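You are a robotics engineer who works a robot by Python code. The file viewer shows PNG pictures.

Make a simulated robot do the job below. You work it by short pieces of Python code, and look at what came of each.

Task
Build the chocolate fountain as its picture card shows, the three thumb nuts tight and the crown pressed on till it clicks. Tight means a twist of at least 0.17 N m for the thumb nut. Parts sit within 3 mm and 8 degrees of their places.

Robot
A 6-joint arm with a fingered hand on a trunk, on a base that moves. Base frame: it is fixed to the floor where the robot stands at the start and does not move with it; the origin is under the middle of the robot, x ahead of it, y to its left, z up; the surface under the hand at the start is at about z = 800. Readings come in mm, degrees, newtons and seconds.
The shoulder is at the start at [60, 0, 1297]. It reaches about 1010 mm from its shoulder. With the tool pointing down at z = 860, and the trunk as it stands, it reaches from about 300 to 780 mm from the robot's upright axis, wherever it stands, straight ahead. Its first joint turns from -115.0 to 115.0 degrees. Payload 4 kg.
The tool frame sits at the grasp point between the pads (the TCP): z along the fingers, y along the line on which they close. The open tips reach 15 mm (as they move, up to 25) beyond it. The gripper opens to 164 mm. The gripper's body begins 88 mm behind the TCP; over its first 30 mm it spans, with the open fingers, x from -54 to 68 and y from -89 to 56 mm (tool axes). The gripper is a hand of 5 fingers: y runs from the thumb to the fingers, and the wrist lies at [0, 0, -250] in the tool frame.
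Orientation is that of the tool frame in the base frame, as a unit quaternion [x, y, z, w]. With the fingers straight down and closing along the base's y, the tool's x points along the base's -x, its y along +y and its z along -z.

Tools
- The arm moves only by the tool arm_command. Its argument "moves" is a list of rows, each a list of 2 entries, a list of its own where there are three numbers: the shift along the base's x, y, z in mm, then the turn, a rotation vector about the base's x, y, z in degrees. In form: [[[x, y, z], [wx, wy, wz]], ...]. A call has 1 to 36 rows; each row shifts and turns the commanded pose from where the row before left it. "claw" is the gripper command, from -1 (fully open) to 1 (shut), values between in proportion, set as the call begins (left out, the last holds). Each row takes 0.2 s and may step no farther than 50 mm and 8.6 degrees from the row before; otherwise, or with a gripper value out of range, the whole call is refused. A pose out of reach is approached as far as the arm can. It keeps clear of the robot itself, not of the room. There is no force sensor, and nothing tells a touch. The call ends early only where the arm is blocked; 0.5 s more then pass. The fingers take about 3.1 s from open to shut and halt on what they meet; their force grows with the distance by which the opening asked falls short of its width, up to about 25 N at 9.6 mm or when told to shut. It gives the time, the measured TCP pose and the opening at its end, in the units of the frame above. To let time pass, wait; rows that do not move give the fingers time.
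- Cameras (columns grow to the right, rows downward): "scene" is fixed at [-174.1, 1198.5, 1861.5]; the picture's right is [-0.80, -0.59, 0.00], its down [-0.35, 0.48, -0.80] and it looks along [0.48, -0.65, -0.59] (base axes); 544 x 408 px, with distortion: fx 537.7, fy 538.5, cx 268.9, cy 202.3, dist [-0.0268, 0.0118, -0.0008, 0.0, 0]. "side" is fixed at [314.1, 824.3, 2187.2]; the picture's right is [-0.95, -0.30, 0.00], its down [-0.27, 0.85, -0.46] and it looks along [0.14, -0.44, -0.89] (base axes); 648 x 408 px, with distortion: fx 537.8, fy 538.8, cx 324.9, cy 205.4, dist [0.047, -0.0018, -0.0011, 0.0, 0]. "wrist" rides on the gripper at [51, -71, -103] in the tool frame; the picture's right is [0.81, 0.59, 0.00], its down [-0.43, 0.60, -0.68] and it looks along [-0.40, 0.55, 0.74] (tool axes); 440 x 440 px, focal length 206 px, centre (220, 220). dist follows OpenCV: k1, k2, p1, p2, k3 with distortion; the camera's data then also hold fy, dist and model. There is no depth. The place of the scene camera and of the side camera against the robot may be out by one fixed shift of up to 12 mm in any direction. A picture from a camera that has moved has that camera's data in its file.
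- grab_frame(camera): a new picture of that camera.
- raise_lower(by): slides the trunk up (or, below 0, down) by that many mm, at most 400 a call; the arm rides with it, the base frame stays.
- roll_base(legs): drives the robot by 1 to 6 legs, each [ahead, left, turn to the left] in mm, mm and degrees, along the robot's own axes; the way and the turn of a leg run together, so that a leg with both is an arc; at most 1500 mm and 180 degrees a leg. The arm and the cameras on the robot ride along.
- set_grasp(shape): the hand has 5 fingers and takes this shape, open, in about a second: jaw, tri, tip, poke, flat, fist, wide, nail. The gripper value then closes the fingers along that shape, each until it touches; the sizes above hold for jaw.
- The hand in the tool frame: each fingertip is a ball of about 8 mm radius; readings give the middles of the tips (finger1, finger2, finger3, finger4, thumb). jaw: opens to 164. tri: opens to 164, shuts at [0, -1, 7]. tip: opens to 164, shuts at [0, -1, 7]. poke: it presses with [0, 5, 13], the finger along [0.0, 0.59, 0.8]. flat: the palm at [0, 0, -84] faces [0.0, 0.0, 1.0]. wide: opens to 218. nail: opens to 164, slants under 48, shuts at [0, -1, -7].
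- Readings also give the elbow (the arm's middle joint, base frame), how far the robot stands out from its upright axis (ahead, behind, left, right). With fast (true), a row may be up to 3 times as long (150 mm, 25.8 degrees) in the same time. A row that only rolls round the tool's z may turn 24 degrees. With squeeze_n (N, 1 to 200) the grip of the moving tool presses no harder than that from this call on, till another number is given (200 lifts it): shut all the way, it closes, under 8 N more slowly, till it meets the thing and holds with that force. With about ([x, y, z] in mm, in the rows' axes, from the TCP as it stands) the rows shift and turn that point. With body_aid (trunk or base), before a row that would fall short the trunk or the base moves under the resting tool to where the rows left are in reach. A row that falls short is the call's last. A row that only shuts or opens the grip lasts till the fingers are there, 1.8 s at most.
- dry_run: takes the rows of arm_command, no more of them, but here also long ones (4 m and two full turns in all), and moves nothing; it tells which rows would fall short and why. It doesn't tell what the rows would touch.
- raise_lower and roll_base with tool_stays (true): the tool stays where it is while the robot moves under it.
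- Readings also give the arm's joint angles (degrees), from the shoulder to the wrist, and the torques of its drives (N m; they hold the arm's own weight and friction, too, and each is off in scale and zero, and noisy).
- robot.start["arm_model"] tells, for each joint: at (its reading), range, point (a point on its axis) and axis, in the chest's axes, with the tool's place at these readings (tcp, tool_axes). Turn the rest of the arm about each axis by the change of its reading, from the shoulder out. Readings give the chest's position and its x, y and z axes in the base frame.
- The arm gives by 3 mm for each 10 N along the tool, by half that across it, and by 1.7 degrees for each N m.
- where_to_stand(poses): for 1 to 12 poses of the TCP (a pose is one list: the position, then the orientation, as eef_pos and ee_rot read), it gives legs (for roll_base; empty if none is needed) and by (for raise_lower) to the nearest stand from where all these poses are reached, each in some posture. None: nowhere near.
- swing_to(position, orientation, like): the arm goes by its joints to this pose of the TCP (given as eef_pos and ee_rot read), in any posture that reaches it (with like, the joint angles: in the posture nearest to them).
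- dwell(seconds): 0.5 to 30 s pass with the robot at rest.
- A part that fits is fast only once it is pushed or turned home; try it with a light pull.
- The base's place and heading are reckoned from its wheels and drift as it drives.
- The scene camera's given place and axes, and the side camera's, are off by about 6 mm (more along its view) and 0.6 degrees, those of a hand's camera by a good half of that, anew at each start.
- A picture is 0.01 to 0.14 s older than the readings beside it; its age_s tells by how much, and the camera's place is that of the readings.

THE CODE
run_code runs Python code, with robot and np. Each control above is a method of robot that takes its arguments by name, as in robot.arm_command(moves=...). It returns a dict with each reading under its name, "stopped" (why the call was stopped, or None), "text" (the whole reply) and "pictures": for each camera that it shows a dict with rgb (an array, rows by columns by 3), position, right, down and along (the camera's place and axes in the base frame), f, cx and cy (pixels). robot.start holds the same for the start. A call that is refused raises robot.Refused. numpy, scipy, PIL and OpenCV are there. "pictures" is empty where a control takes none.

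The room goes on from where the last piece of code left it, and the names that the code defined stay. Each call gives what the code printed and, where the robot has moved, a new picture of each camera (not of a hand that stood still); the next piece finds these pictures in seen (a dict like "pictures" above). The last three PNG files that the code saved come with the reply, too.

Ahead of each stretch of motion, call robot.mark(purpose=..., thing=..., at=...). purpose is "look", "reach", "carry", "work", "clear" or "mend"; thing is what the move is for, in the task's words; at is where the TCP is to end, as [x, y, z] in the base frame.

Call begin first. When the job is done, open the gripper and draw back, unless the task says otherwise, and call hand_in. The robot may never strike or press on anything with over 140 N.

Request:
begin()

```text
The code runs in /workdir/runs/start0.
t: 0.0
eef_pos: [433.3, -173.9, 1072.8]
ee_rot: [0.001, 1.0, 0.0, -0.002]
grip_width: 164.0
shape: jaw
fingertips: [[85.5, -27.9, 7.5], [52.9, 72.7, 7.3], [-53.3, 73.5, 7.0], [-85.1, -28.2, 6.9], [-0.4, -89.6, 6.6]]
joint angles: [25.1, 16.5, 0.0, 126.7, 0.0, 36.8, -115.1]
joint torques: [0.91, -14.8, 0.52, -7.18, -0.05, 0.0, -0.04]
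elbow: [186.1, -59.2, 1624.6]
trunk travel left (down, up): [-825.0, 165.0]
robot x, y, heading: [-0.6, -2.8, -0.2]
stands out: [530.0, 308.0, 308.0, 308.0]
chest position: [1.2, 0.2, 1296.6]
chest axes: [[1.0, 0.0, -0.001], [0.0, 1.0, -0.0002], [0.001, 0.0002, 1.0]]
at 0 s; pictures: scene, wrist, side
```

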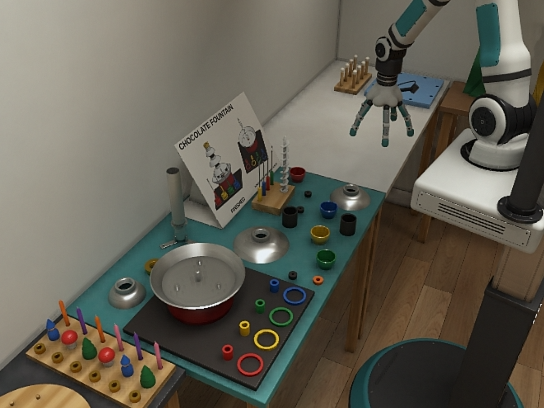

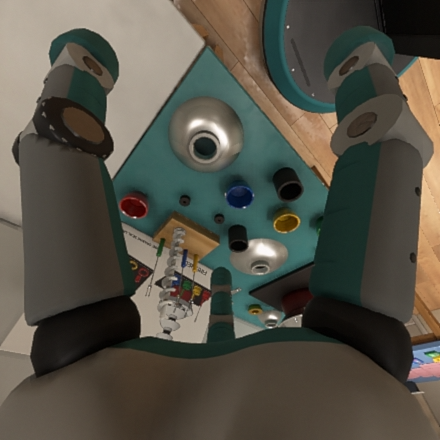

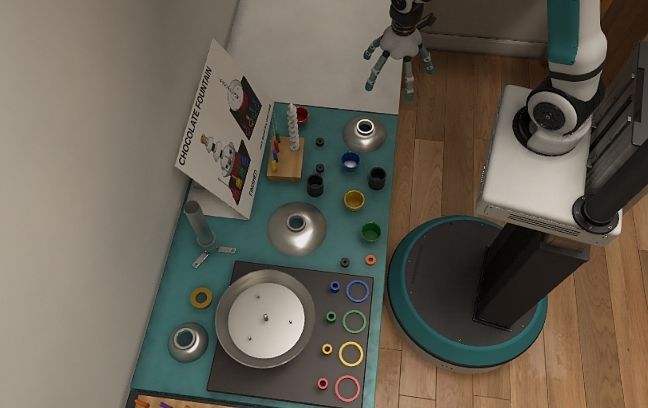

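```python
import numpy as np, cv2, os
from PIL import Image
print(os.getcwd())
S=robot.start
print(S.keys())
for k,v in S.items():
    if k not in('pictures',): print(k, v)
for c,p in S['pictures'].items():
    print(c,{k:(v if k!='rgb' else v.shape) for k,v in p.items()})
def crop(rgb,x0,y0,x1,y1,s,name):
    im=Image.fromarray(rgb[y0:y1,x0:x1]).resize((int((x1-x0)*s),int((y1-y0)*s)),Image.BICUBIC)
    im.save(name); return im
crop(S['pictures']['scene']['rgb'],165,85,305,235,7,'a.png')
crop(S['pictures']['side']['rgb'],165,30,305,230,6,'b.png')
```

```text
/workdir/runs/start0
dict_keys(['stopped', 'text', 't', 'eef_pos', 'ee_rot', 'grip_width', 'shape', 'fingertips', 'joint angles', 'joint torques', 'elbow', 'trunk travel left (down, up)', 'robot x, y, heading', 'stands out', 'chest position', 'chest axes', 'pictures', 'arm_model'])
stopped None
text t: 0.0
eef_pos: [433.3, -173.9, 1072.8]
ee_rot: [0.001, 1.0, 0.0, -0.002]
grip_width: 164.0
shape: jaw
fingertips: [[85.5, -27.9, 7.5], [52.9, 72.7, 7.3], [-53.3, 73.5, 7.0], [-85.1, -28.2, 6.9], [-0.4, -89.6, 6.6]]
joint angles: [25.1, 16.5, 0.0, 126.7, 0.0, 36.8, -115.1]
joint torques: [0.91, -14.8, 0.52, -7.18, -0.05, 0.0, -0.04]
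elbow: [186.1, -59.2, 1624.6]
trunk travel left (down, up): [-825.0, 165.0]
robot x, y, heading: [-0.6, -2.8, -0.2]
stands out: [530.0, 308.0, 308.0, 308.0]
chest position: [1.2, 0.2, 1296.6]
chest axes: [[1.0, 0.0, -0.001], [0.0, 1.0, -0.0002], [0.001, 0.0002, 1.0]]
t 0.0
eef_pos [433.3, -173.9, 1072.8]
ee_rot [0.001, 1.0, 0.0, -0.002]
grip_width 164.0
shape jaw
fingertips [[85.5, -27.9, 7.5], [52.9, 72.7, 7.3], [-53.3, 73.5, 7.0], [-85.1, -28.2, 6.9], [-0.4, -89.6, 6.6]]
joint angles [25.1, 16.5, 0.0, 126.7, 0.0, 36.8, -115.1]
joint torques [0.91, -14.8, 0.52, -7.18, -0.05, 0.0, -0.04]
elbow [186.1, -59.2, 1624.6]
trunk travel left (down, up) [-825.0, 165.0]
robot x, y, heading [-0.6, -2.8, -0.2]
stands out [530.0, 308.0, 308.0, 308.0]
chest position [1.2, 0.2, 1296.6]
chest axes [[1.0, 0.0, -0.001], [0.0, 1.0, -0.0002], [0.001, 0.0002, 1.0]]
arm_model {'at': [25.1, 16.5, 0.0, 126.7, -0.01, 36.8, -115.09], 'range': [[-112.0, 112.0], [-18.0, 155.0], [0.0, 0.0], [2.0, 147.0], [-164.0, 164.0], [-81.0, 81.0], [-172.0, 172.0]], 'point': [[58.8, -0.3, -99.6], [58.7, -0.3, 0.4], [85.9, -13.1, 101.9], [183.0, -58.7, 327.7], [281.5, -104.8, 247.5], [430.8, -174.6, 27.5], [430.9, -174.6, -42.5]], 'axis': [[0.001, 0.0002, -1.0], [0.4242, 0.9056, 0.0006], [0.0, 0.0, 0.0], [0.4242, 0.9056, 0.0006], [0.5432, -0.2539, -0.8003], [0.4241, 0.9056, 0.0005], [0.0009, 0.0002, -1.0]], 'slides': [False, False, False, False, False, False, False], 'tcp': [431.0, -174.6, -222.5], 'tool_axes': [[-1.0, 0.0, -0.0009], [0.0, 1.0, 0.0002], [0.0009, 0.0002, -1.0]]}
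scene {'position': array([-174.1, 1198.5, 1861.5]), 'right': array([-0.8043, -0.5943,  0.    ]), 'down': array([-0.3531,  0.4779, -0.8043]), 'along': array([ 0.478 , -0.6469, -0.5942]), 'f': 537.7, 'cx': 268.9, 'cy': 202.3, 'fy': 538.5, 'dist': array([-0.0268,  0.0118, -0.0008,  0.    ,  0.    ]), 'model': 'radial', 'age_s': 0.042, 'rgb': (408, 544, 3)}
wrist {'position': array([ 382.6, -246. , 1175.8]), 'right': array([-0.8085,  0.5885,  0.0009]), 'down': array([0.4338, 0.595 , 0.6766]), 'along': array([ 0.3976,  0.5474, -0.7364]), 'f': 206.3, 'cx': 220.0, 'cy': 220.0, 'age_s': 0.046, 'rgb': (440, 440, 3)}
side {'position': array([ 314.1,  824.3, 2187.2]), 'right': array([-0.9542, -0.299 ,  0.    ]), 'down': array([-0.2657,  0.848 , -0.4586]), 'along': array([ 0.1371, -0.4377, -0.8886]), 'f': 537.8, 'cx': 324.9, 'cy': 205.4, 'fy': 538.8, 'dist': array([ 0.047 , -0.0018, -0.0011,  0.    ,  0.    ]), 'model': 'radial', 'age_s': 0.046, 'rgb': (408, 648, 3)}
at 0 s; pictures: a.png, b.png
```

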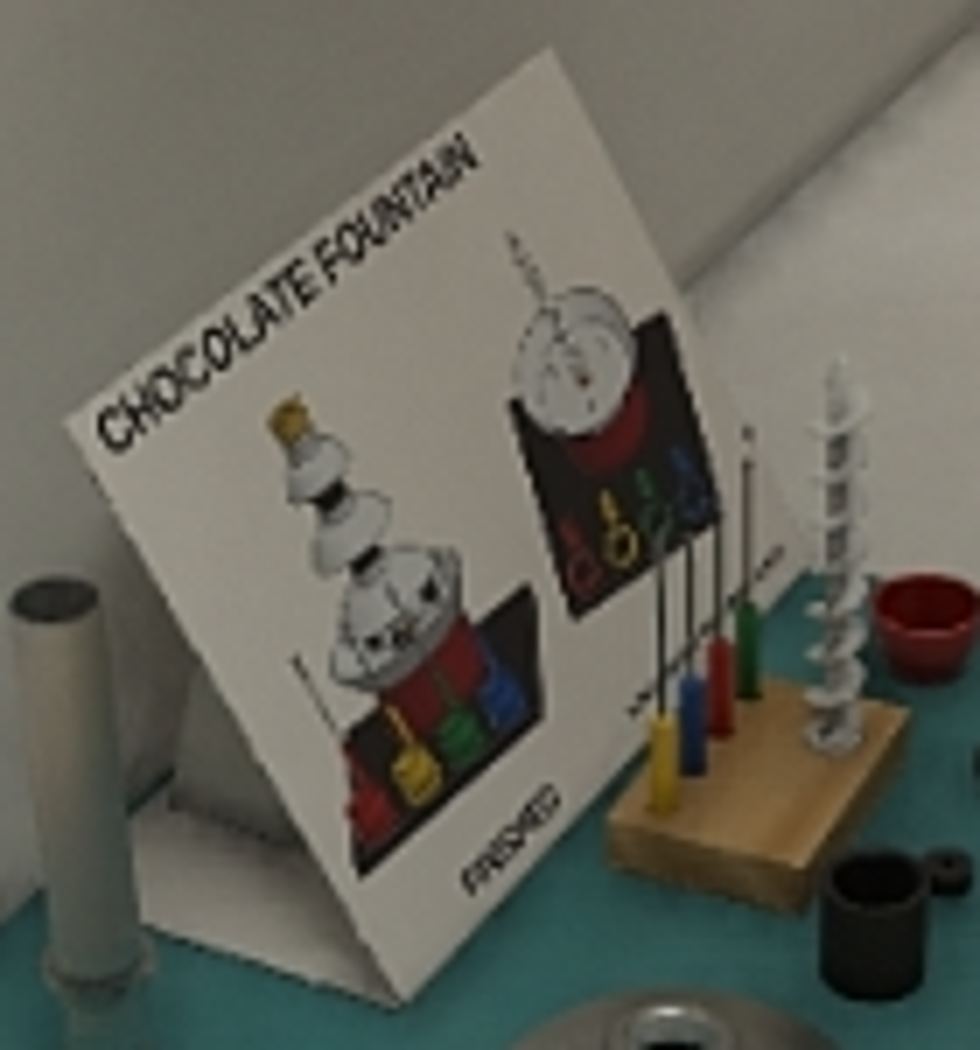

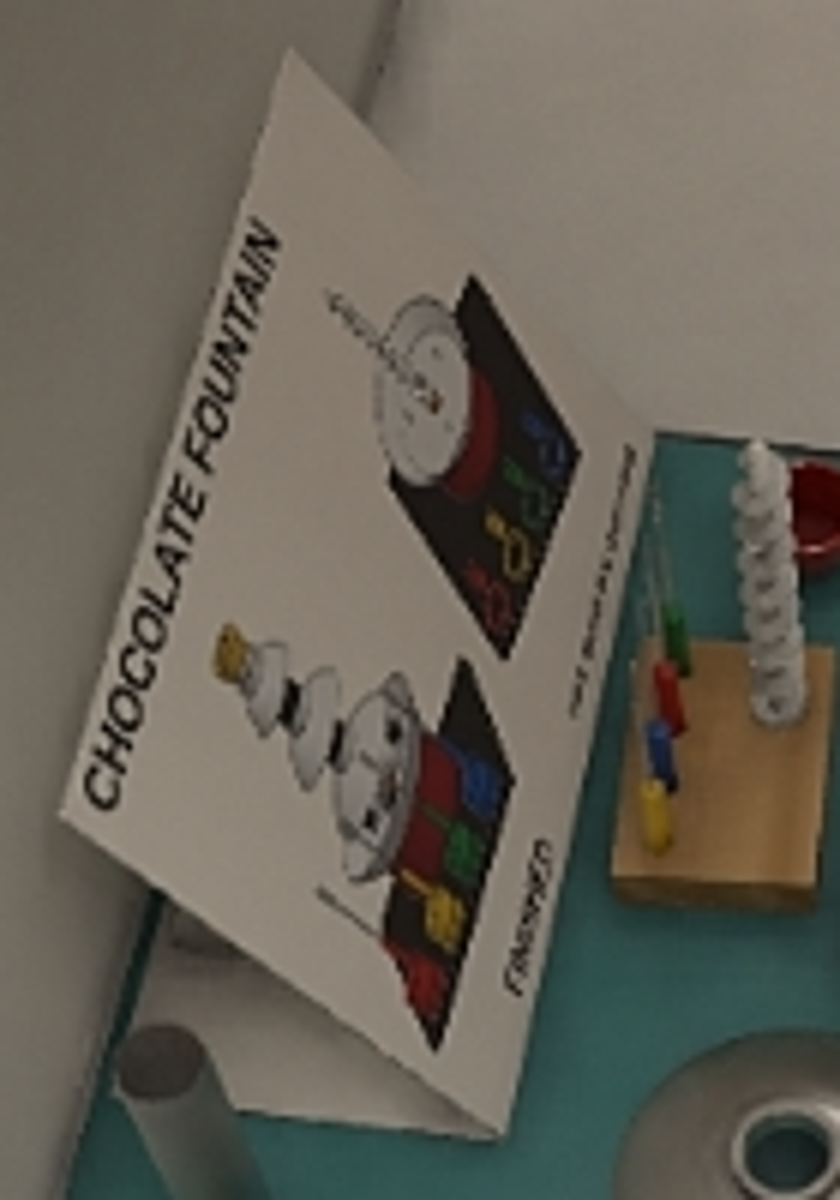

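```python
def grab(c,n=1):
    acc=None
    for i in range(n):
        r=robot.grab_frame(camera=c)
        p=r['pictures'][c]
        acc=p['rgb'].astype(np.float32) if acc is None else acc+p['rgb']
    p=dict(p); p['rgb']=np.clip(acc/n+0.5,0,255).astype(np.uint8); p['f32']=acc/n
    return p
r=robot.grab_frame(camera='scene'); print(r['text'], r.keys())
sc0=grab('scene',8); sd0=grab('side',8); wr0=grab('wrist',8)
def crop(rgb,x0,y0,x1,y1,s,name=None,gain=1.0,gamma=1.0,grid=0):
    a=rgb[y0:y1,x0:x1].astype(np.float32)
    a=np.clip(255*(a*gain/255)**gamma,0,255).astype(np.uint8)
    a=cv2.resize(a,None,fx=s,fy=s,interpolation=cv2.INTER_CUBIC)
    if grid:
        for x in range((x0//grid+1)*grid,x1,grid):
            X=int((x-x0+0.5)*s); cv2.line(a,(X,0),(X,8),(255,255,0),1); cv2.putText(a,str(x),(X-12,20),0,0.4,(255,255,0),1)
        for y in range((y0//grid+1)*grid,y1,grid):
            Y=int((y-y0+0.5)*s); cv2.line(a,(0,Y),(8,Y),(255,255,0),1); cv2.putText(a,str(y),(10,Y+4),0,0.4,(255,255,0),1)
    if name: Image.fromarray(a).save(name)
    return a
crop(sc0['rgb'],95,125,395,405,4,'a.png',gamma=0.75,grid=20)
crop(sd0['rgb'],140,90,410,408,4,'b.png',gamma=0.75,grid=20)
crop(wr0['rgb'],100,80,340,340,4,'c.png',gamma=0.75,grid=20)
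print(robot.grab_frame(camera='scene')['text'])
```

```text
taken dict_keys(['stopped', 'text', 'taken', 'pictures'])
taken
at 0 s; pictures: a.png, b.png, c.png
```

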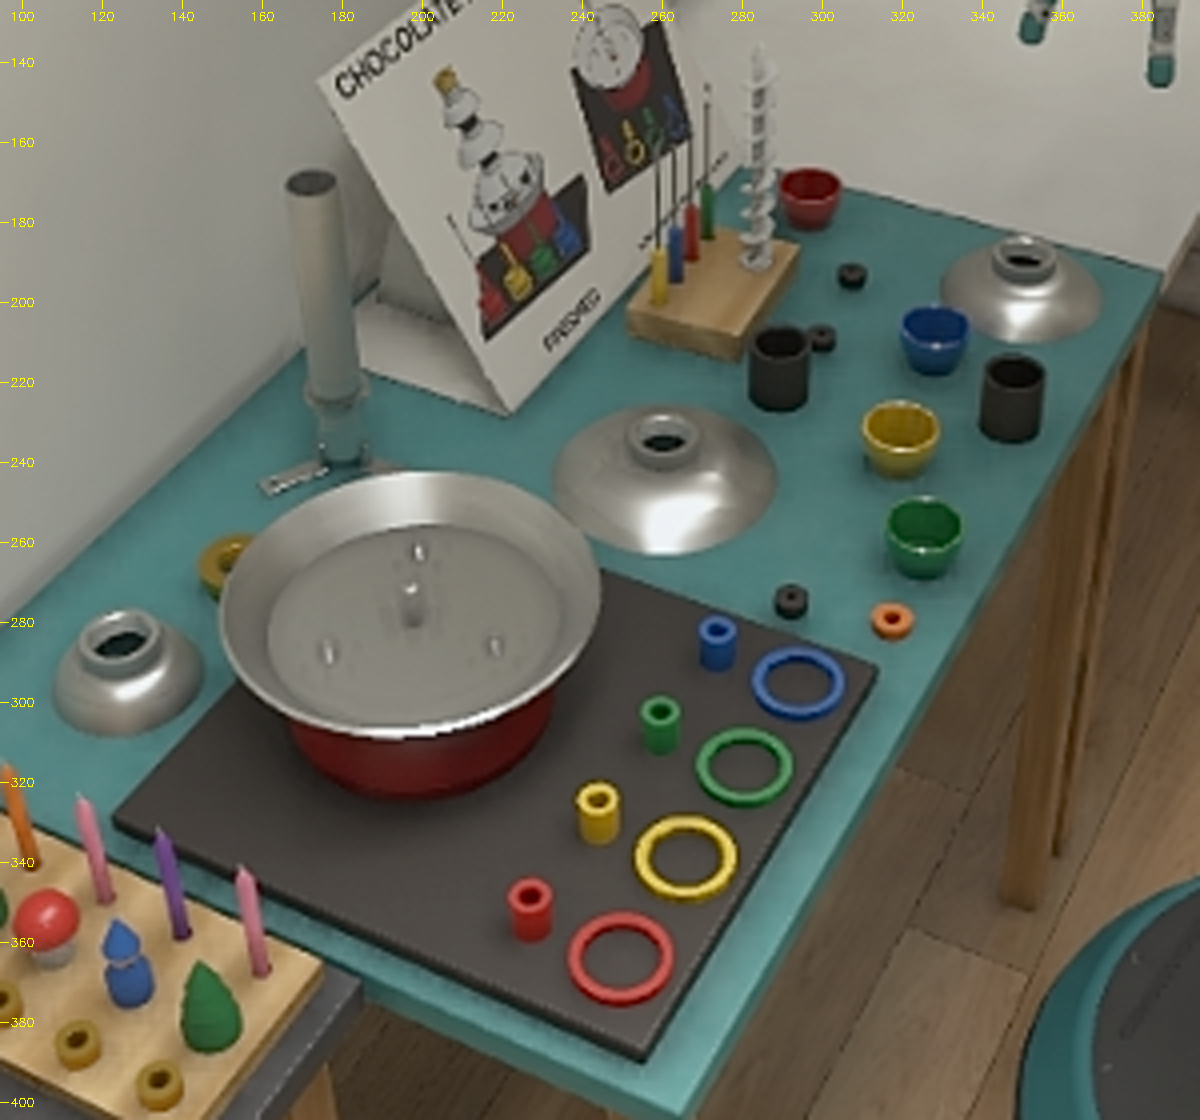

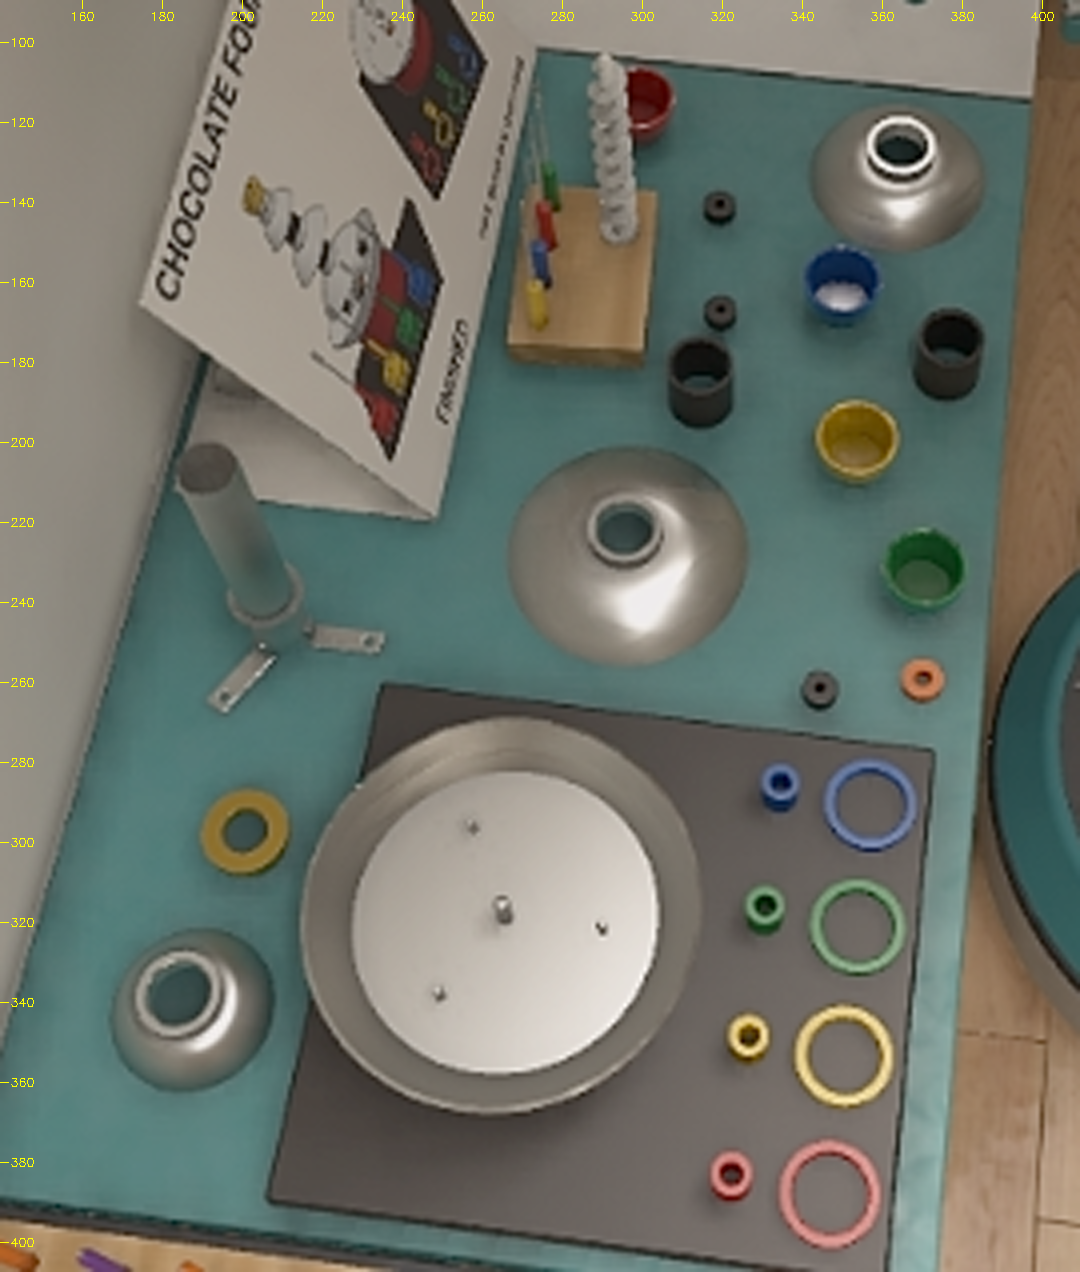

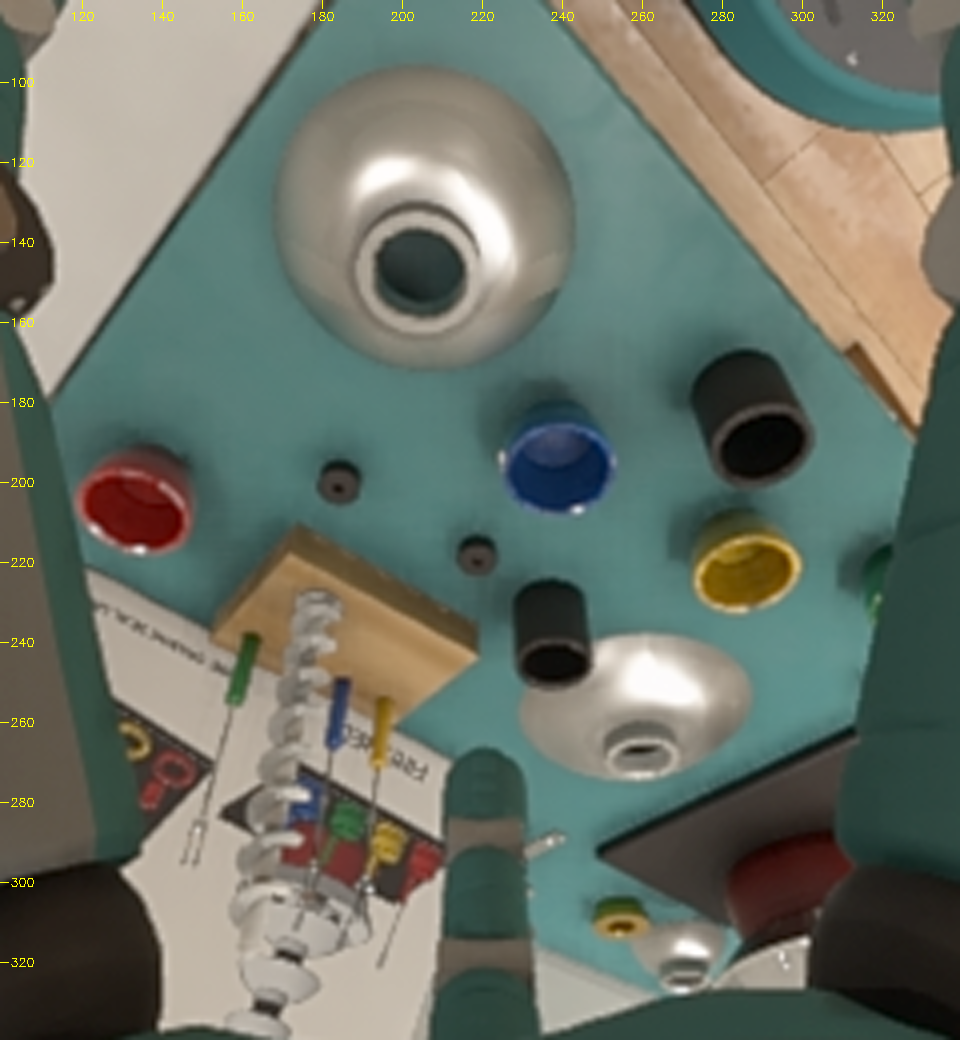

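```python
from scipy.spatial.transform import Rotation as Rot
from scipy.optimize import least_squares
np.set_printoptions(precision=1,suppress=True,linewidth=160)
def camR(p): 
    M=np.array([p['right'],p['down'],p['along']],float)
    U,_,Vt=np.linalg.svd(M); return U@Vt
def camK(p): return np.array([[p['f'],0,p['cx']],[0,p.get('fy',p['f']),p['cy']],[0,0,1.]])
def camD(p): return np.array(p.get('dist',np.zeros(5)),float)
def proj(p,X):
    X=np.atleast_2d(np.array(X,float)); Xc=(X-p['position'])@camR(p).T
    x=Xc[:,0]/Xc[:,2]; y=Xc[:,1]/Xc[:,2]
    k1,k2,p1,p2,k3=camD(p); r2=x*x+y*y; d=1+k1*r2+k2*r2*r2+k3*r2**3
    xd=x*d+2*p1*x*y+p2*(r2+2*x*x); yd=y*d+p1*(r2+2*y*y)+2*p2*x*y
    K=camK(p); return np.stack([K[0,0]*xd+K[0,2],K[1,1]*yd+K[1,2]],1)
def ray(p,uv):
    uv=np.array(uv,float).reshape(-1,1,2)
    n=cv2.undistortPoints(uv,camK(p),camD(p)).reshape(-1,2)
    d=np.c_[n,np.ones(len(n))]@camR(p); return d/np.linalg.norm(d,axis=1,keepdims=True)
def onz(p,uv,z):
    d=ray(p,uv); o=np.array(p['position']); X=o+d*((z-o[2])/d[:,2:3]); return X[0] if len(X)==1 else X
def tri(obs):
    A=np.zeros((3,3)); b=np.zeros(3)
    for p,uv in obs:
        d=ray(p,uv)[0]; M=np.eye(3)-np.outer(d,d); A+=M; b+=M@p['position']
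    X=np.linalg.solve(A,b)
    return X,[ (proj(p,X)[0]-np.array(uv)).round(1).tolist() for p,uv in obs]
A_=lambda x,y:(95+(x+0.5)/4-0.5,125+(y+0.5)/4-0.5)
B_=lambda x,y:(140+(x+0.5)/4-0.5,90+(y+0.5)/4-0.5)
C_=lambda x,y:(100+(x+0.5)/4-0.5,80+(y+0.5)/4-0.5)
pts={'nutA':((852,271),(719,204),(338,486)),'nutB':((822,333),(720,309),(477,559)),'nutC':((791,595),(819,688),None),
'seal':((891,617),(923,678),None),'cupR':((810,186),(641,98),(134,509)),'cupB':((936,325),(843,278),(559,465)),'cupY':((900,426),(857,436),(746,570)),'cupG':((924,524),(924,564),None),
'sp1':((779,343),(701,363),(555,663)),'sp2':((1014,372),(951,336),(760,440)),'tierM':((1025,255),(901,144),(419,271)),'tierL':((663,434),(624,529),(642,757)),'tierS':((121,637),(178,992),(683,977)),
'tower':((311,182),(208,467),None),'shaft':((411,588),(502,903),None),'st1':((419,547),(472,826),None),'st2':((495,642),(602,927),None),'st3':((329,647),(438,992),None),
'ringB':((798,682),(870,804),None),'ringG':((744,767),(857,926),None),'ringY':((686,856),(843,1055),None),'ringR':((621,957),(829,1193),None),
'hB':((717,629),(780,781),None),'hG':((660,710),(765,905),None),'hY':((598,798),(748,1035),None),'hR':((530,892),(731,1174),None),
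'crown':((238,562),(245,830),(620,919)),'augtop':((757,46),(605,57),None),'boardc1':((877,668),(934,750),None),'boardc2':((113,818),(268,1197),None),'tabc':((1163,270),(1031,99),None),
'cardBL':((509,414),(437,518),None),'cardTL':((318,80),(140,302),None)}
P0={}
for k,(a,b,c) in pts.items():
    obs=[(sc0,A_(*a)),(sd0,B_(*b))]
    X,e=tri(obs); P0[k]=X
    s=''
    if c is not None:
        X2,e2=tri(obs+[(wr0,C_(*c))]); s=f'{X2} {e2}'
    print(k,X,e,s)
```

```text
nutA [607.  -70.3 804.5] [[-1.6, 0.5], [1.6, -0.9]] [607.2 -67.4 808.9] [[-2.1, -0.2], [1.3, -1.0], [1.2, -1.2]]
nutB [576.9  21.1 807.7] [[-1.8, 0.5], [1.7, -1.0]] [577.8  22.  809.7] [[-2.1, 0.1], [1.3, -1.2], [0.9, -0.9]]
nutC [420.1 293.2 816.2] [[-1.8, 0.5], [1.7, -1.0]] 
seal [355.5 263.1 809.3] [[-1.4, 0.4], [1.3, -0.7]] 
cupR [ 691.1 -131.8  825.6] [[-1.3, 0.4], [1.3, -0.8]] [ 691.8 -129.9  829.6] [[-1.7, -0.4], [0.9, -1.1], [1.8, -1.4]]
cupB [494.2 -19.3 828.4] [[-1.6, 0.5], [1.5, -0.9]] [495.4 -19.5 828.6] [[-1.9, 0.3], [1.1, -1.1], [0.9, -0.7]]
cupY [447.9 107.3 831. ] [[-1.4, 0.4], [1.3, -0.8]] [449.1 106.2 829.6] [[-1.6, 0.4], [1.0, -1.0], [0.5, -0.3]]
cupG [376.  189.9 830.9] [[-1.5, 0.4], [1.4, -0.8]] 
sp1 [570.4  90.5 843.6] [[-1.3, 0.4], [1.3, -0.7]] [570.7  92.1 846.4] [[-1.7, -0.1], [1.0, -0.8], [0.8, -0.8]]
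sp2 [404.   15.3 844.6] [[-1.4, 0.5], [1.4, -0.8]] [405.   14.9 844.2] [[-1.7, 0.4], [1.1, -0.9], [0.8, -0.6]]
tierM [ 485.8 -149.6  826.9] [[-1.4, 0.5], [1.4, -0.8]] [ 486. -144.  833.] [[-2.1, -0.3], [1.0, -0.6], [1.5, -2.0]]
tierL [580.6 229.1 838.9] [[-1.9, 0.5], [1.8, -1.0]] [582.8 227.  836.3] [[-2.0, 0.5], [1.3, -1.5], [0.6, -0.3]]
tierS [740.9 613.9 842.6] [[-2.6, 0.4], [2.4, -1.5]] [744.8 611.3 834.9] [[-2.3, 1.3], [2.1, -2.2], [0.1, 0.3]]
tower [ 787.5  356.2 1048.3] [[-2.0, 0.3], [2.1, -1.2]] 
shaft [553.9 522.3 923.7] [[-2.0, 0.4], [1.8, -1.1]] 
st1 [591.5 477.3 904.1] [[-2.2, 0.4], [2.1, -1.3]] 
st2 [494.6 513.3 904.3] [[-2.2, 0.5], [1.9, -1.2]] 
st3 [574.4 578.6 905. ] [[-2.4, 0.5], [2.2, -1.4]] 
ringB [364.8 365.1 825.2] [[-1.7, 0.4], [1.5, -0.9]] 
ringG [350.8 445.7 825.3] [[-1.7, 0.4], [1.5, -0.9]] 
ringY [336.6 526.6 828.9] [[-2.0, 0.5], [1.7, -1.1]] 
ringR [322.4 607.7 829.9] [[-1.9, 0.5], [1.6, -1.1]] 
hB [424.  374.7 846.5] [[-1.8, 0.4], [1.6, -0.9]] 
hG [409.1 456.6 849.3] [[-1.8, 0.5], [1.6, -1.0]] 
hY [395.2 537.2 850.7] [[-2.0, 0.5], [1.7, -1.1]] 
hR [380.4 618.5 855.5] [[-2.1, 0.5], [1.8, -1.2]] 
crown [750.6 501.3 820.2] [[-2.2, 0.4], [2.1, -1.3]] [753.9 498.3 812.6] [[-1.9, 1.3], [2.0, -1.8], [-0.1, 0.5]]
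augtop [ 669.6  -16.  1025.6] [[-1.2, 0.4], [1.3, -0.7]] 
boardc1 [335.1 312.6 813.1] [[-1.3, 0.4], [1.2, -0.7]] 
boardc2 [646.2 707.8 817.6] [[-2.3, 0.4], [2.0, -1.4]] 
tabc [ 403.  -249.6  789.1] [[-1.4, 0.5], [1.4, -0.8]] 
cardBL [718.8 244.9 801.7] [[-1.6, 0.4], [1.6, -0.9]] 
cardTL [ 867.   268.5 1060.4] [[-2.3, 0.4], [2.5, -1.3]]
at 0 s; pictures: none, as the robot has not moved
```

```python
def rect(rgb,quad,W,H,gamma=0.8):
    M=cv2.getPerspectiveTransform(np.float32(quad),np.float32([[0,0],[W,0],[W,H],[0,H]]))
    a=cv2.warpPerspective(rgb,M,(W,H),flags=cv2.INTER_LANCZOS4)
    return np.clip(255*(a/255*1.3)**gamma,0,255).astype(np.uint8)
a_=lambda x,y:(165+(x+.5)/7-.5,85+(y+.5)/7-.5)
b_=lambda x,y:(165+(x+.5)/6-.5,30+(y+.5)/6-.5)
qa=[a_(63,420),a_(551,46),a_(812,568),a_(405,1004)]
qb=[b_(59,817),b_(290,45),b_(657,432),b_(503,1140)]
for u,v in zip(qa,qb): print(tri([(sc0,u),(sd0,v)]))
Image.fromarray(rect(sc0['rgb'],qa,1200,900)).save('a.png')
Image.fromarray(rect(sd0['rgb'],qb,1200,900)).save('b.png')
```

```text
(array([ 865.8,  271.4, 1062.4]), [[-2.2, 0.4], [2.4, -1.3]])
(array([ 945.1, -154. , 1050.4]), [[-1.8, 0.5], [2.0, -1.1]])
(array([ 800.9, -187. ,  778.2]), [[-1.2, 0.3], [1.2, -0.7]])
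(array([718.2, 245.7, 802.6]), [[-2.2, 0.5], [2.1, -1.2]])
at 0 s; pictures: a.png, b.png
```

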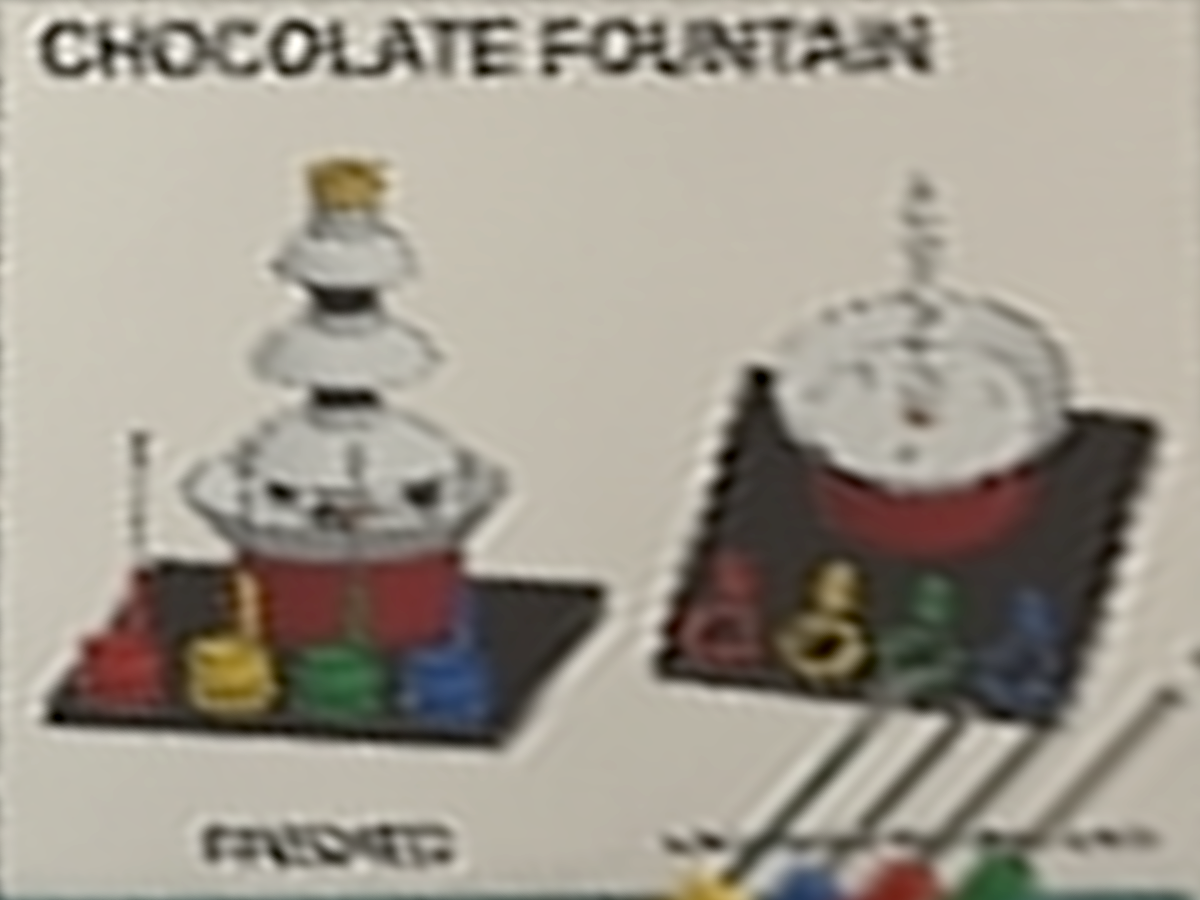

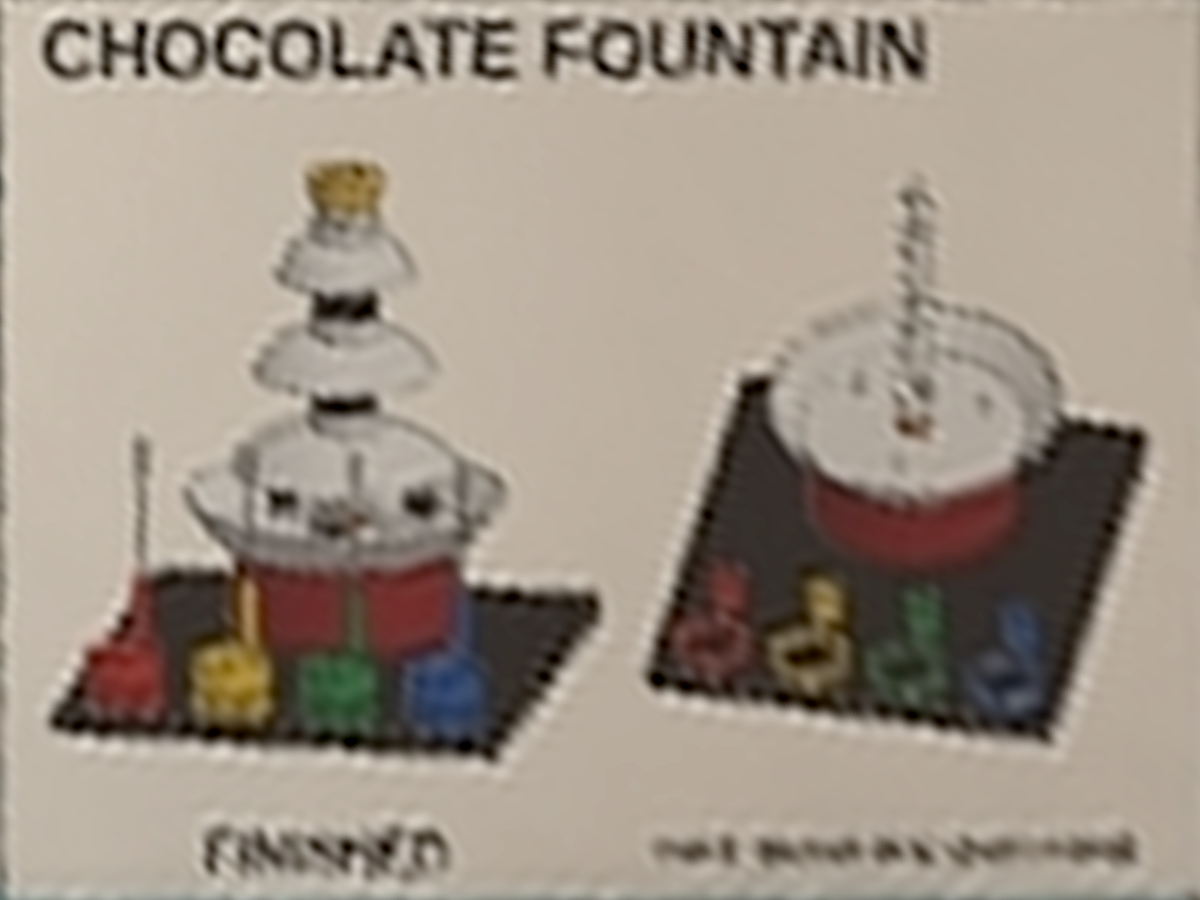

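```python
print(os.cpu_count())
crop(sc0['rgb'],335,20,435,160,7,'a.png',gamma=0.75,grid=10)
crop(sd0['rgb'],350,0,450,110,8,'b.png',gamma=0.75,grid=10)
crop(wr0['rgb'],0,0,440,440,2,'c.png',gamma=0.7,grid=40)
for k,(a,b) in {'fY':((659,251),(537,285)),'fB':((675,229),(539,245)),'fR':((691,207),(544,206)),'fG':((707,186),(548,166)),'fGtop':((707,86),(536,85))}.items():
    print(k,tri([(sc0,A_(*a)),(sd0,B_(*b))]))
print([m for m in dir(robot) if not m.startswith('_')])
```

```text
2
fY (array([696.6,  79.7, 872.5]), [[-1.5, 0.4], [1.5, -0.8]])
fB (array([706.8,  45.7, 870.9]), [[-1.6, 0.4], [1.7, -0.9]])
fR (array([714.4,  13.5, 872.1]), [[-1.6, 0.4], [1.6, -0.9]])
fG (array([724. , -21.8, 870.4]), [[-1.6, 0.4], [1.6, -0.9]])
fGtop (array([724.9, -22.4, 966.7]), [[-1.7, 0.5], [1.8, -1.0]])
['Refused', 'start']
at 0 s; pictures: a.png, b.png, c.png
```

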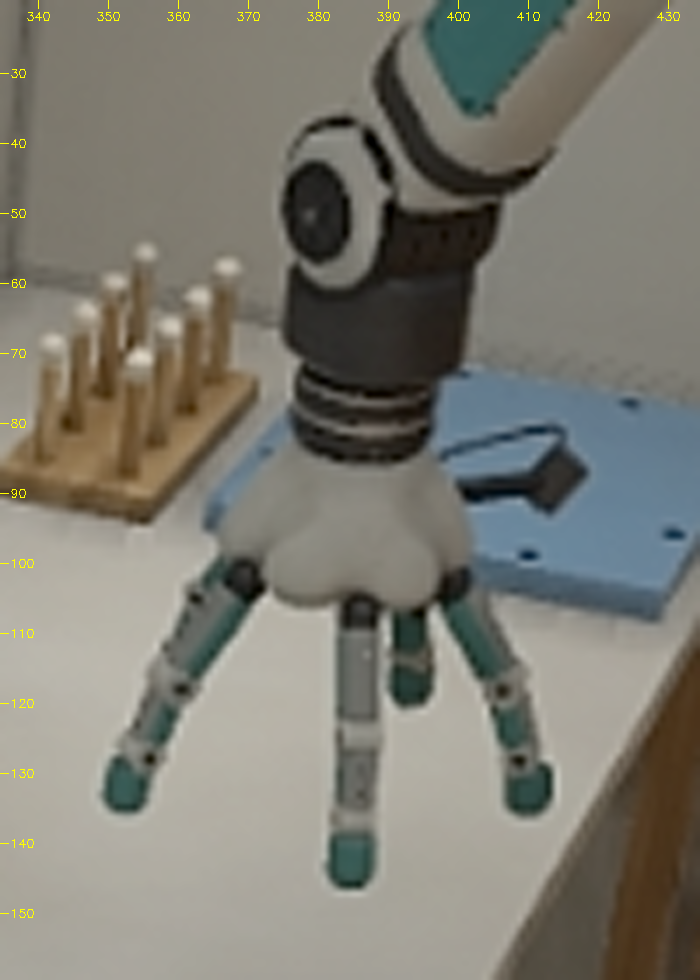

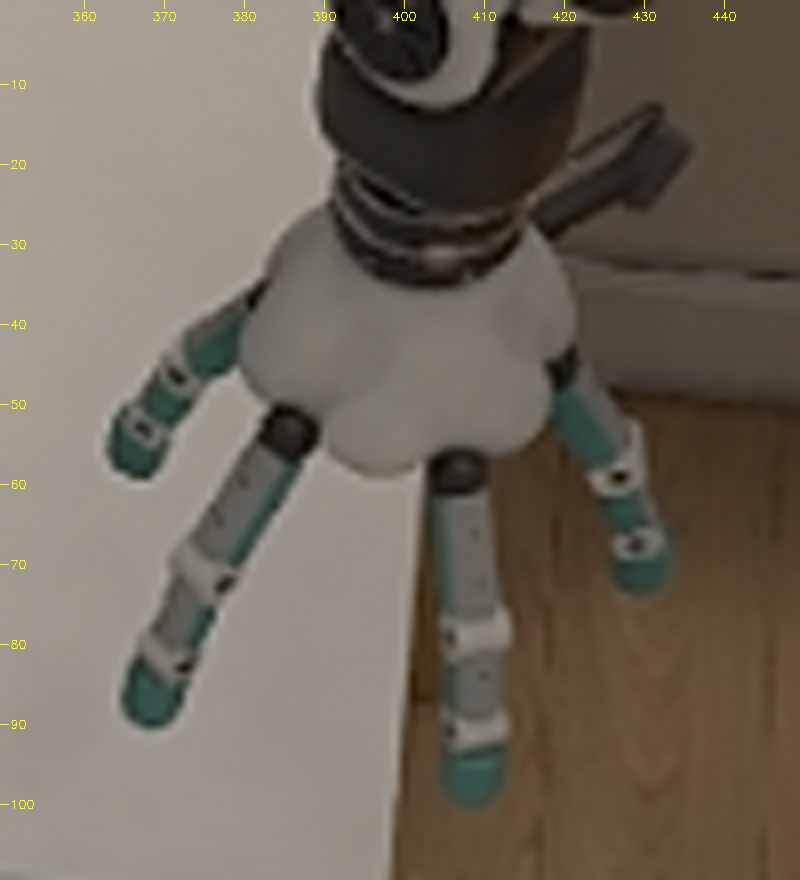

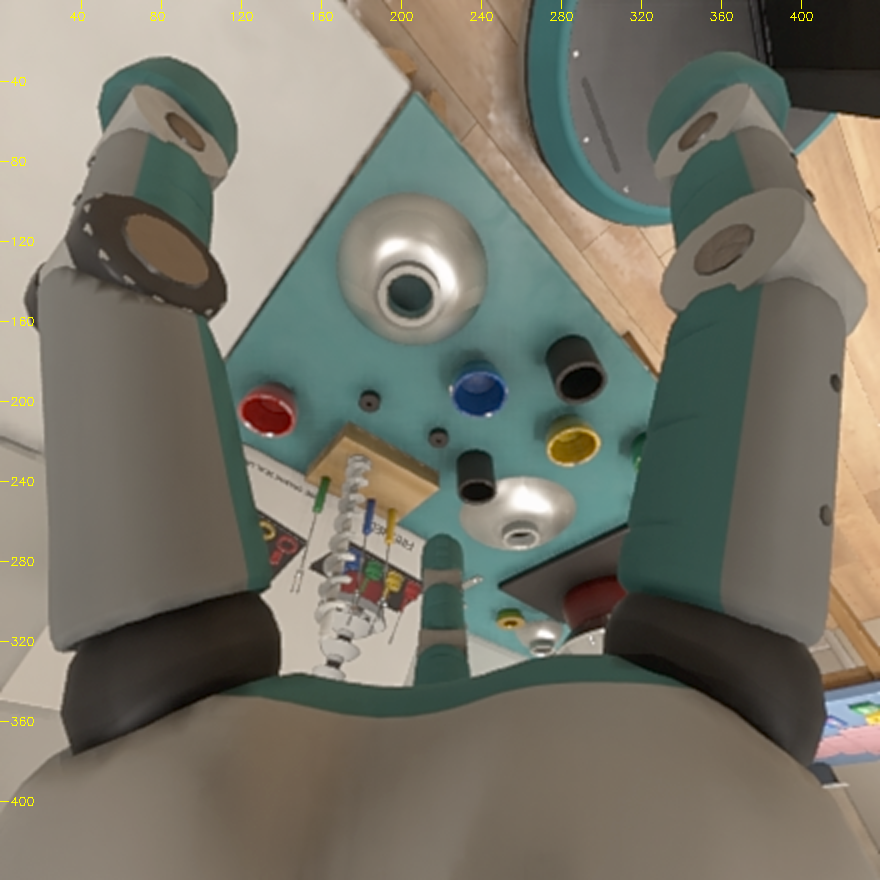

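```python
src=r'''
import numpy as np, cv2
from scipy.spatial.transform import Rotation as Rot, Slerp
R0=np.diag([-1.,1,-1])
def Rz(a): return Rot.from_euler('z',a,degrees=True).as_matrix()
def Rv(v): return Rot.from_rotvec(np.array(v,float),degrees=True).as_matrix()
def rv(R): return Rot.from_matrix(R).as_rotvec(degrees=True)
def Rdown(psi): return Rz(psi)@R0
def Rq(q): return Rot.from_quat(q).as_matrix()
def yaw_of(R): return np.degrees(np.arctan2(-R[0,1],R[1,1]))
def u2(a): return np.array([np.cos(np.radians(a)),np.sin(np.radians(a)),0.])
L1=355.0; LF=404.4; LO=38.8; L2=np.hypot(LF,LO); DO=np.degrees(np.arctan2(LO,LF))
def ik(p,R,stand=(0,0,0),zs=1297.,flip=False):
    Rb=Rz(stand[2]); p=Rb.T@(np.array(p,float)-[stand[0],stand[1],0]); R=Rb.T@R
    w=p-250*R[:,2]-[60,0,zs]
    az=np.degrees(np.arctan2(w[1],w[0])); r=np.hypot(w[0],w[1]); d=np.hypot(r,w[2])
    if d>L1+L2-1e-3: return None,d-(L1+L2)
    el=np.degrees(np.arccos((d*d-L1*L1-L2*L2)/(2*L1*L2)))
    a=np.degrees(np.arccos((L1*L1+d*d-L2*L2)/(2*L1*d)))
    up=np.degrees(np.arctan2(r,w[2]))-a
    fa=up+el+DO
    e=u2(az); f=np.sin(np.radians(fa))*e+np.cos(np.radians(fa))*np.array([0,0,1.]); n=u2(az+90)
    z=R[:,2]; j6=np.degrees(np.arccos(np.clip(f@z,-1,1)))
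    ax=np.cross(f,z); ax=ax/np.linalg.norm(ax) if j6>1e-3 else n
    if flip: ax=-ax; j6=-j6
    j5=np.degrees(np.arctan2(np.cross(n,ax)@f,n@ax))
    j7=np.degrees(np.arctan2(np.cross(ax,R[:,1])@z,ax@R[:,1]))-90
    j7=(j7+180)%360-180
    q=np.array([-az,up-6.25,0,fa-(up-6.25),j5,j6,j7])
    lo=np.array([-112,-18,-99,2,-164,-81,-172]); hi=np.array([112,155,99,147,164,81,172])
    return q,float(np.min(np.minimum(q-lo,hi-q)))
'''
open('kin.py','w').write(src); exec(src)
print(ik(S['eef_pos'],Rq(S['ee_rot'])))
def T(p,psi=-54): return (np.array(p,float),Rdown(psi))
targets={'cupR':T([691,-132,830]),'cupG':T([376,190,830]),'seal':T([355,263,815]),'nutC':T([420,293,815]),'ringR':T([322,608,845]),'tierS':T([741,614,845]),'tower':T([787,356,1030]),'towerUp':T([787,356,1100]),'towerHi':T([553,522,1350]),'fork':T([724,-22,915]),'forkUp':T([724,-22,1000]),'aug':T([670,-16,1010]),'tierM':T([486,-150,840]),'shaft':T([553,522,900])}
for st in [(0,0,0),(20,260,0),(50,260,0),(90,260,0)]:
    print(st)
    for k,(p,R) in targets.items():
        print('  ',k,[ (lambda q,m:(round(m),None if q is None else q[[1,3,5]].round().astype(int).tolist()))(*ik(p,R,st,zs)) for zs in (1297,1380,1460)])
```

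```text
(array([  24.9,   16.9,    0. ,  126.3,   -0.2,   37. , -114.7]), 20.67192655168114)
(0, 0, 0)
   cupR [(40, [74, 65, 41]), (41, [86, 54, 40]), (31, [103, 33, 44])]
   cupG [(23, [53, 124, 4]), (-16, [67, 115, 1]), (-16, [80, 104, 3])]
   seal [(29, [56, 118, 6]), (38, [69, 109, 2]), (49, [82, 98, 0])]
   nutC [(41, [59, 106, 15]), (50, [72, 97, 11]), (61, [84, 86, 10])]
   ringR [(36, [74, 61, 45]), (37, [87, 49, 44]), (23, [105, 25, 49])]
   tierS [(178, None), (199, None), (226, None)]
   tower [(48, None), (54, None), (68, None)]
   towerUp [(50, None), (49, None), (56, None)]
   towerHi [(18, None), (-12, [57, 31, 93]), (0, [56, 44, 81])]
   fork [(33, [66, 66, 48]), (36, [76, 59, 45]), (37, [89, 46, 44])]
   forkUp [(27, [57, 70, 54]), (33, [66, 66, 48]), (36, [76, 59, 45])]
   aug [(34, [48, 85, 47]), (40, [57, 82, 41]), (45, [67, 77, 36])]
   tierM [(36, [54, 111, 15]), (45, [67, 102, 10]), (55, [80, 92, 8])]
   shaft [(23, [79, 43, 58]), (22, [93, 28, 59]), (21, None)]
(20, 260, 0)
   cupR [(18, [94, 23, 63]), (24, None), (58, None)]
   cupG [(-16, [52, 133, 5]), (-16, [67, 124, 10]), (-16, [80, 113, 13])]
   seal [(-16, [55, 136, 10]), (-16, [70, 125, 15]), (-16, [83, 114, 17])]
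   nutC [(-16, [55, 126, 1]), (-16, [69, 117, 6]), (-16, [82, 105, 7])]
   ringR [(31, [52, 116, 12]), (39, [65, 108, 7]), (50, [78, 97, 5])]
   tierS [(15, None), (41, None), (73, None)]
   tower [(17, [63, 53, 64]), (22, [72, 50, 59]), (24, [82, 41, 57])]
   towerUp [(11, [58, 52, 70]), (18, [64, 52, 63]), (22, [73, 49, 59])]
   towerHi [(0, [16, 83, 81]), (11, [18, 92, 70]), (21, [23, 98, 60])]
   fork [(26, [73, 52, 55]), (28, [85, 42, 53]), (1, None)]
   forkUp [(21, [64, 56, 60]), (26, [73, 52, 55]), (28, [84, 43, 53])]
   aug [(29, [54, 74, 52]), (34, [62, 71, 47]), (38, [72, 65, 43])]
   tierM [(50, [64, 85, 31]), (53, [76, 76, 28]), (53, [89, 63, 28])]
   shaft [(50, [53, 97, 30]), (56, [64, 91, 25]), (59, [76, 82, 22])]
(50, 260, 0)
   cupR [(28, [84, 43, 53]), (1, None), (36, None)]
   cupG [(-16, [52, 137, 9]), (-16, [67, 128, 15]), (-16, [81, 116, 17])]
   seal [(-16, [55, 140, 15]), (-16, [71, 129, 20]), (-16, [84, 117, 21])]
   nutC [(-16, [54, 131, 5]), (-16, [69, 121, 10]), (-16, [82, 109, 12])]
   ringR [(28, [51, 119, 10]), (37, [65, 110, 5]), (47, [78, 100, 2])]
   tierS [(21, [89, 30, 60]), (16, None), (49, None)]
   tower [(22, [57, 64, 59]), (28, [65, 61, 53]), (31, [75, 55, 50])]
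   towerUp [(16, [52, 63, 65]), (23, [58, 64, 58]), (28, [67, 61, 53])]
   towerHi [(1, [12, 89, 80]), (13, [14, 97, 68]), (23, [19, 103, 58])]
   fork [(31, [68, 62, 50]), (34, [78, 55, 47]), (34, [92, 41, 47])]
   forkUp [(26, [59, 66, 55]), (31, [67, 63, 50]), (34, [78, 55, 47])]
   aug [(32, [50, 81, 49]), (38, [59, 79, 43]), (43, [69, 73, 38])]
   tierM [(53, [62, 89, 28]), (56, [74, 81, 25]), (57, [87, 69, 24])]
   shaft [(44, [50, 103, 27]), (51, [62, 96, 22]), (59, [74, 88, 18])]
(90, 260, 0)
   cupR [(36, [77, 57, 45]), (35, [91, 43, 46]), (7, None)]
   cupG [(-16, [53, 142, 15]), (-16, [69, 132, 21]), (-16, [82, 120, 22])]
   seal [(-16, [57, 144, 22]), (-16, [73, 133, 26]), (-16, [87, 121, 27])]
   nutC [(-16, [55, 136, 11]), (-16, [70, 126, 16]), (-16, [83, 114, 17])]
   ringR [(25, [51, 122, 7]), (33, [64, 114, 2]), (-16, [77, 103, 0])]
   tierS [(31, [79, 51, 50]), (30, [94, 35, 51]), (18, None)]
   tower [(28, [51, 76, 53]), (34, [59, 74, 47]), (39, [69, 69, 42])]
   towerUp [(21, [45, 76, 60]), (29, [52, 76, 52]), (35, [60, 74, 46])]
   towerHi [(3, [6, 95, 78]), (14, [9, 104, 67]), (25, [14, 110, 56])]
   fork [(37, [62, 74, 44]), (41, [73, 67, 40]), (42, [85, 56, 39])]
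   forkUp [(31, [53, 77, 50]), (37, [62, 74, 44]), (41, [72, 68, 40])]
   aug [(36, [45, 90, 45]), (43, [54, 88, 38]), (48, [64, 82, 33])]
   tierM [(52, [60, 95, 25]), (60, [72, 87, 21]), (61, [84, 76, 20])]
   shaft [(38, [48, 109, 23]), (44, [60, 103, 17]), (52, [72, 95, 14])]
at 0 s; pictures: none, as the robot has not moved
```

```python
Rt=Rq(S['ee_rot']); pt=np.array(S['eef_pos'])
HE_p=Rt.T@(wr0['position']-pt); HE_R=Rt.T@camR(wr0).T
print(HE_p); print(np.round(HE_R.T,4).tolist())
tips=pt+np.array(S['fingertips'])@Rt.T
cs=lambda x,y:(335+(x+.5)/7-.5,20+(y+.5)/7-.5); cd=lambda x,y:(350+(x+.5)/8-.5,(y+.5)/8-.5); cw=lambda x,y:((x+.5)/2-.5,(y+.5)/2-.5)
known=[(0,tips[2],cs(126,791)),(0,tips[1],cs(351,866)),(0,tips[0],cs(529,793)),(0,tips[4],cs(411,683)),
       (1,tips[3],cd(137,451)),(1,tips[2],cd(153,700)),(1,tips[1],cd(472,777)),(1,tips[0],cd(642,564)),
       (2,tips[4],cw(167,120)),(2,tips[0],cw(717,117)),(2,tips[2],cw(442,553))]
cams0=[sc0,sd0,wr0]
for i,X,uv in known: print(i,proj(cams0[i],X)[0]-uv)
def adj(p,d):
    q=dict(p); q['position']=p['position']+d[:3]; M=camR(p)@Rv(d[3:]).T; q['right'],q['down'],q['along']=M; return q
names=list(pts); 
def res(x):
    cams=[adj(cams0[0],np.r_[x[:3]+x[18:21],x[3:6]]),adj(cams0[1],np.r_[x[6:9]+x[18:21],x[9:12]]),adj(cams0[2],x[12:18])]
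    r=[x[:3]/5,x[3:6]/0.45,x[6:9]/5,x[9:12]/0.45,x[12:15]/2.5,x[15:18]/0.25,x[18:21]/6]
    X=x[21:].reshape(-1,3)
    for k,n in enumerate(names):
        for j,(f,uv) in enumerate(zip((A_,B_,C_),pts[n])):
            if uv is not None: r.append((proj(cams[j],X[k])[0]-f(*uv))/0.35)
    for i,Xk,uv in known: r.append((proj(cams[i],Xk)[0]-uv)/(0.4 if i<2 else 1.5))
    g=lambda n:X[names.index(n)]
    for grp in (['ringB','ringG','ringY','ringR'],['hB','hG','hY','hR'],['nutA','nutB','nutC'],['cupR','cupB','cupY','cupG'],['tabc','cardBL'],['st1','st2','st3']):
        z=np.array([g(n)[2] for n in grp]); r.append((z-z.mean())/1.0)
    return np.concatenate(r)
x0=np.r_[np.zeros(21),np.array([P0[n] for n in names]).ravel()]
sol=least_squares(res,x0,loss='soft_l1'); x=sol.x
np.set_printoptions(precision=2)
print(x[:21],np.sqrt(np.mean(sol.fun**2)))
P1={n:x[21:].reshape(-1,3)[k] for k,n in enumerate(names)}
for n in names: print(n,P1[n])
CAM0={'scene':np.r_[x[:3]+x[18:21],x[3:6]],'side':np.r_[x[6:9]+x[18:21],x[9:12]]}
```

```text
[  51.   -72.2 -102.8]
[[0.8097, 0.5869, 0.0023], [-0.4299, 0.5959, -0.6783], [-0.3995, 0.5482, 0.7348]]
0 [-4.4 -1. ]
0 [-4.8 -1.3]
0 [-5.3 -1. ]
0 [-5.  -0.9]
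1 [-0.7 -1.3]
1 [-1.5 -1.4]
1 [-2.1 -1.7]
1 [-2.5 -0.8]
2 [20.4 19.2]
2 [-16.1  19.2]
2 [0.6 2.1]
[ 0.51  1.18 -0.9  -0.29 -0.06  0.46  2.19 -5.82 -3.13 -0.09  0.09  0.11  2.75  6.08 -8.41  0.32 -0.52 -0.15  4.55 -4.92 -9.65] 0.6259222219736628
nutA [611.9  -64.02 813.68]
nutB [582.98  23.72 813.74]
nutC [428.53 287.93 814.04]
seal [364.   258.6  808.98]
cupR [ 696.19 -125.6   833.12]
cupB [501.39 -17.85 832.71]
cupY [455.76 105.47 832.65]
cupG [384.25 187.28 832.67]
sp1 [575.84  92.69 849.34]
sp2 [412.47  15.08 847.74]
tierM [ 491.9  -139.39  839.8 ]
tierL [587.93 226.05 838.6 ]
tierS [747.55 607.93 836.82]
tower [ 792.84  353.69 1045.88]
shaft [561.25 516.05 918.44]
st1 [598.79 471.57 899.39]
st2 [502.21 506.73 899.3 ]
st3 [581.54 572.09 899.25]
ringB [373.1  359.22 822.86]
ringG [358.81 439.27 822.62]
ringY [344.89 518.57 823.  ]
ringR [330.45 599.1  822.93]
hB [431.61 369.83 845.52]
hG [416.98 450.15 845.72]
hY [402.99 529.87 845.69]
hR [388.79 609.66 846.3 ]
crown [757.04 495.92 815.25]
augtop [ 674.36  -12.1  1029.69]
boardc1 [343.63 307.19 811.73]
boardc2 [653.18 700.6  809.68]
tabc [ 411.09 -240.35  800.83]
cardBL [724.98 242.23 801.19]
cardTL [ 871.18  268.28 1059.73]
at 0 s; pictures: none, as the robot has not moved
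```

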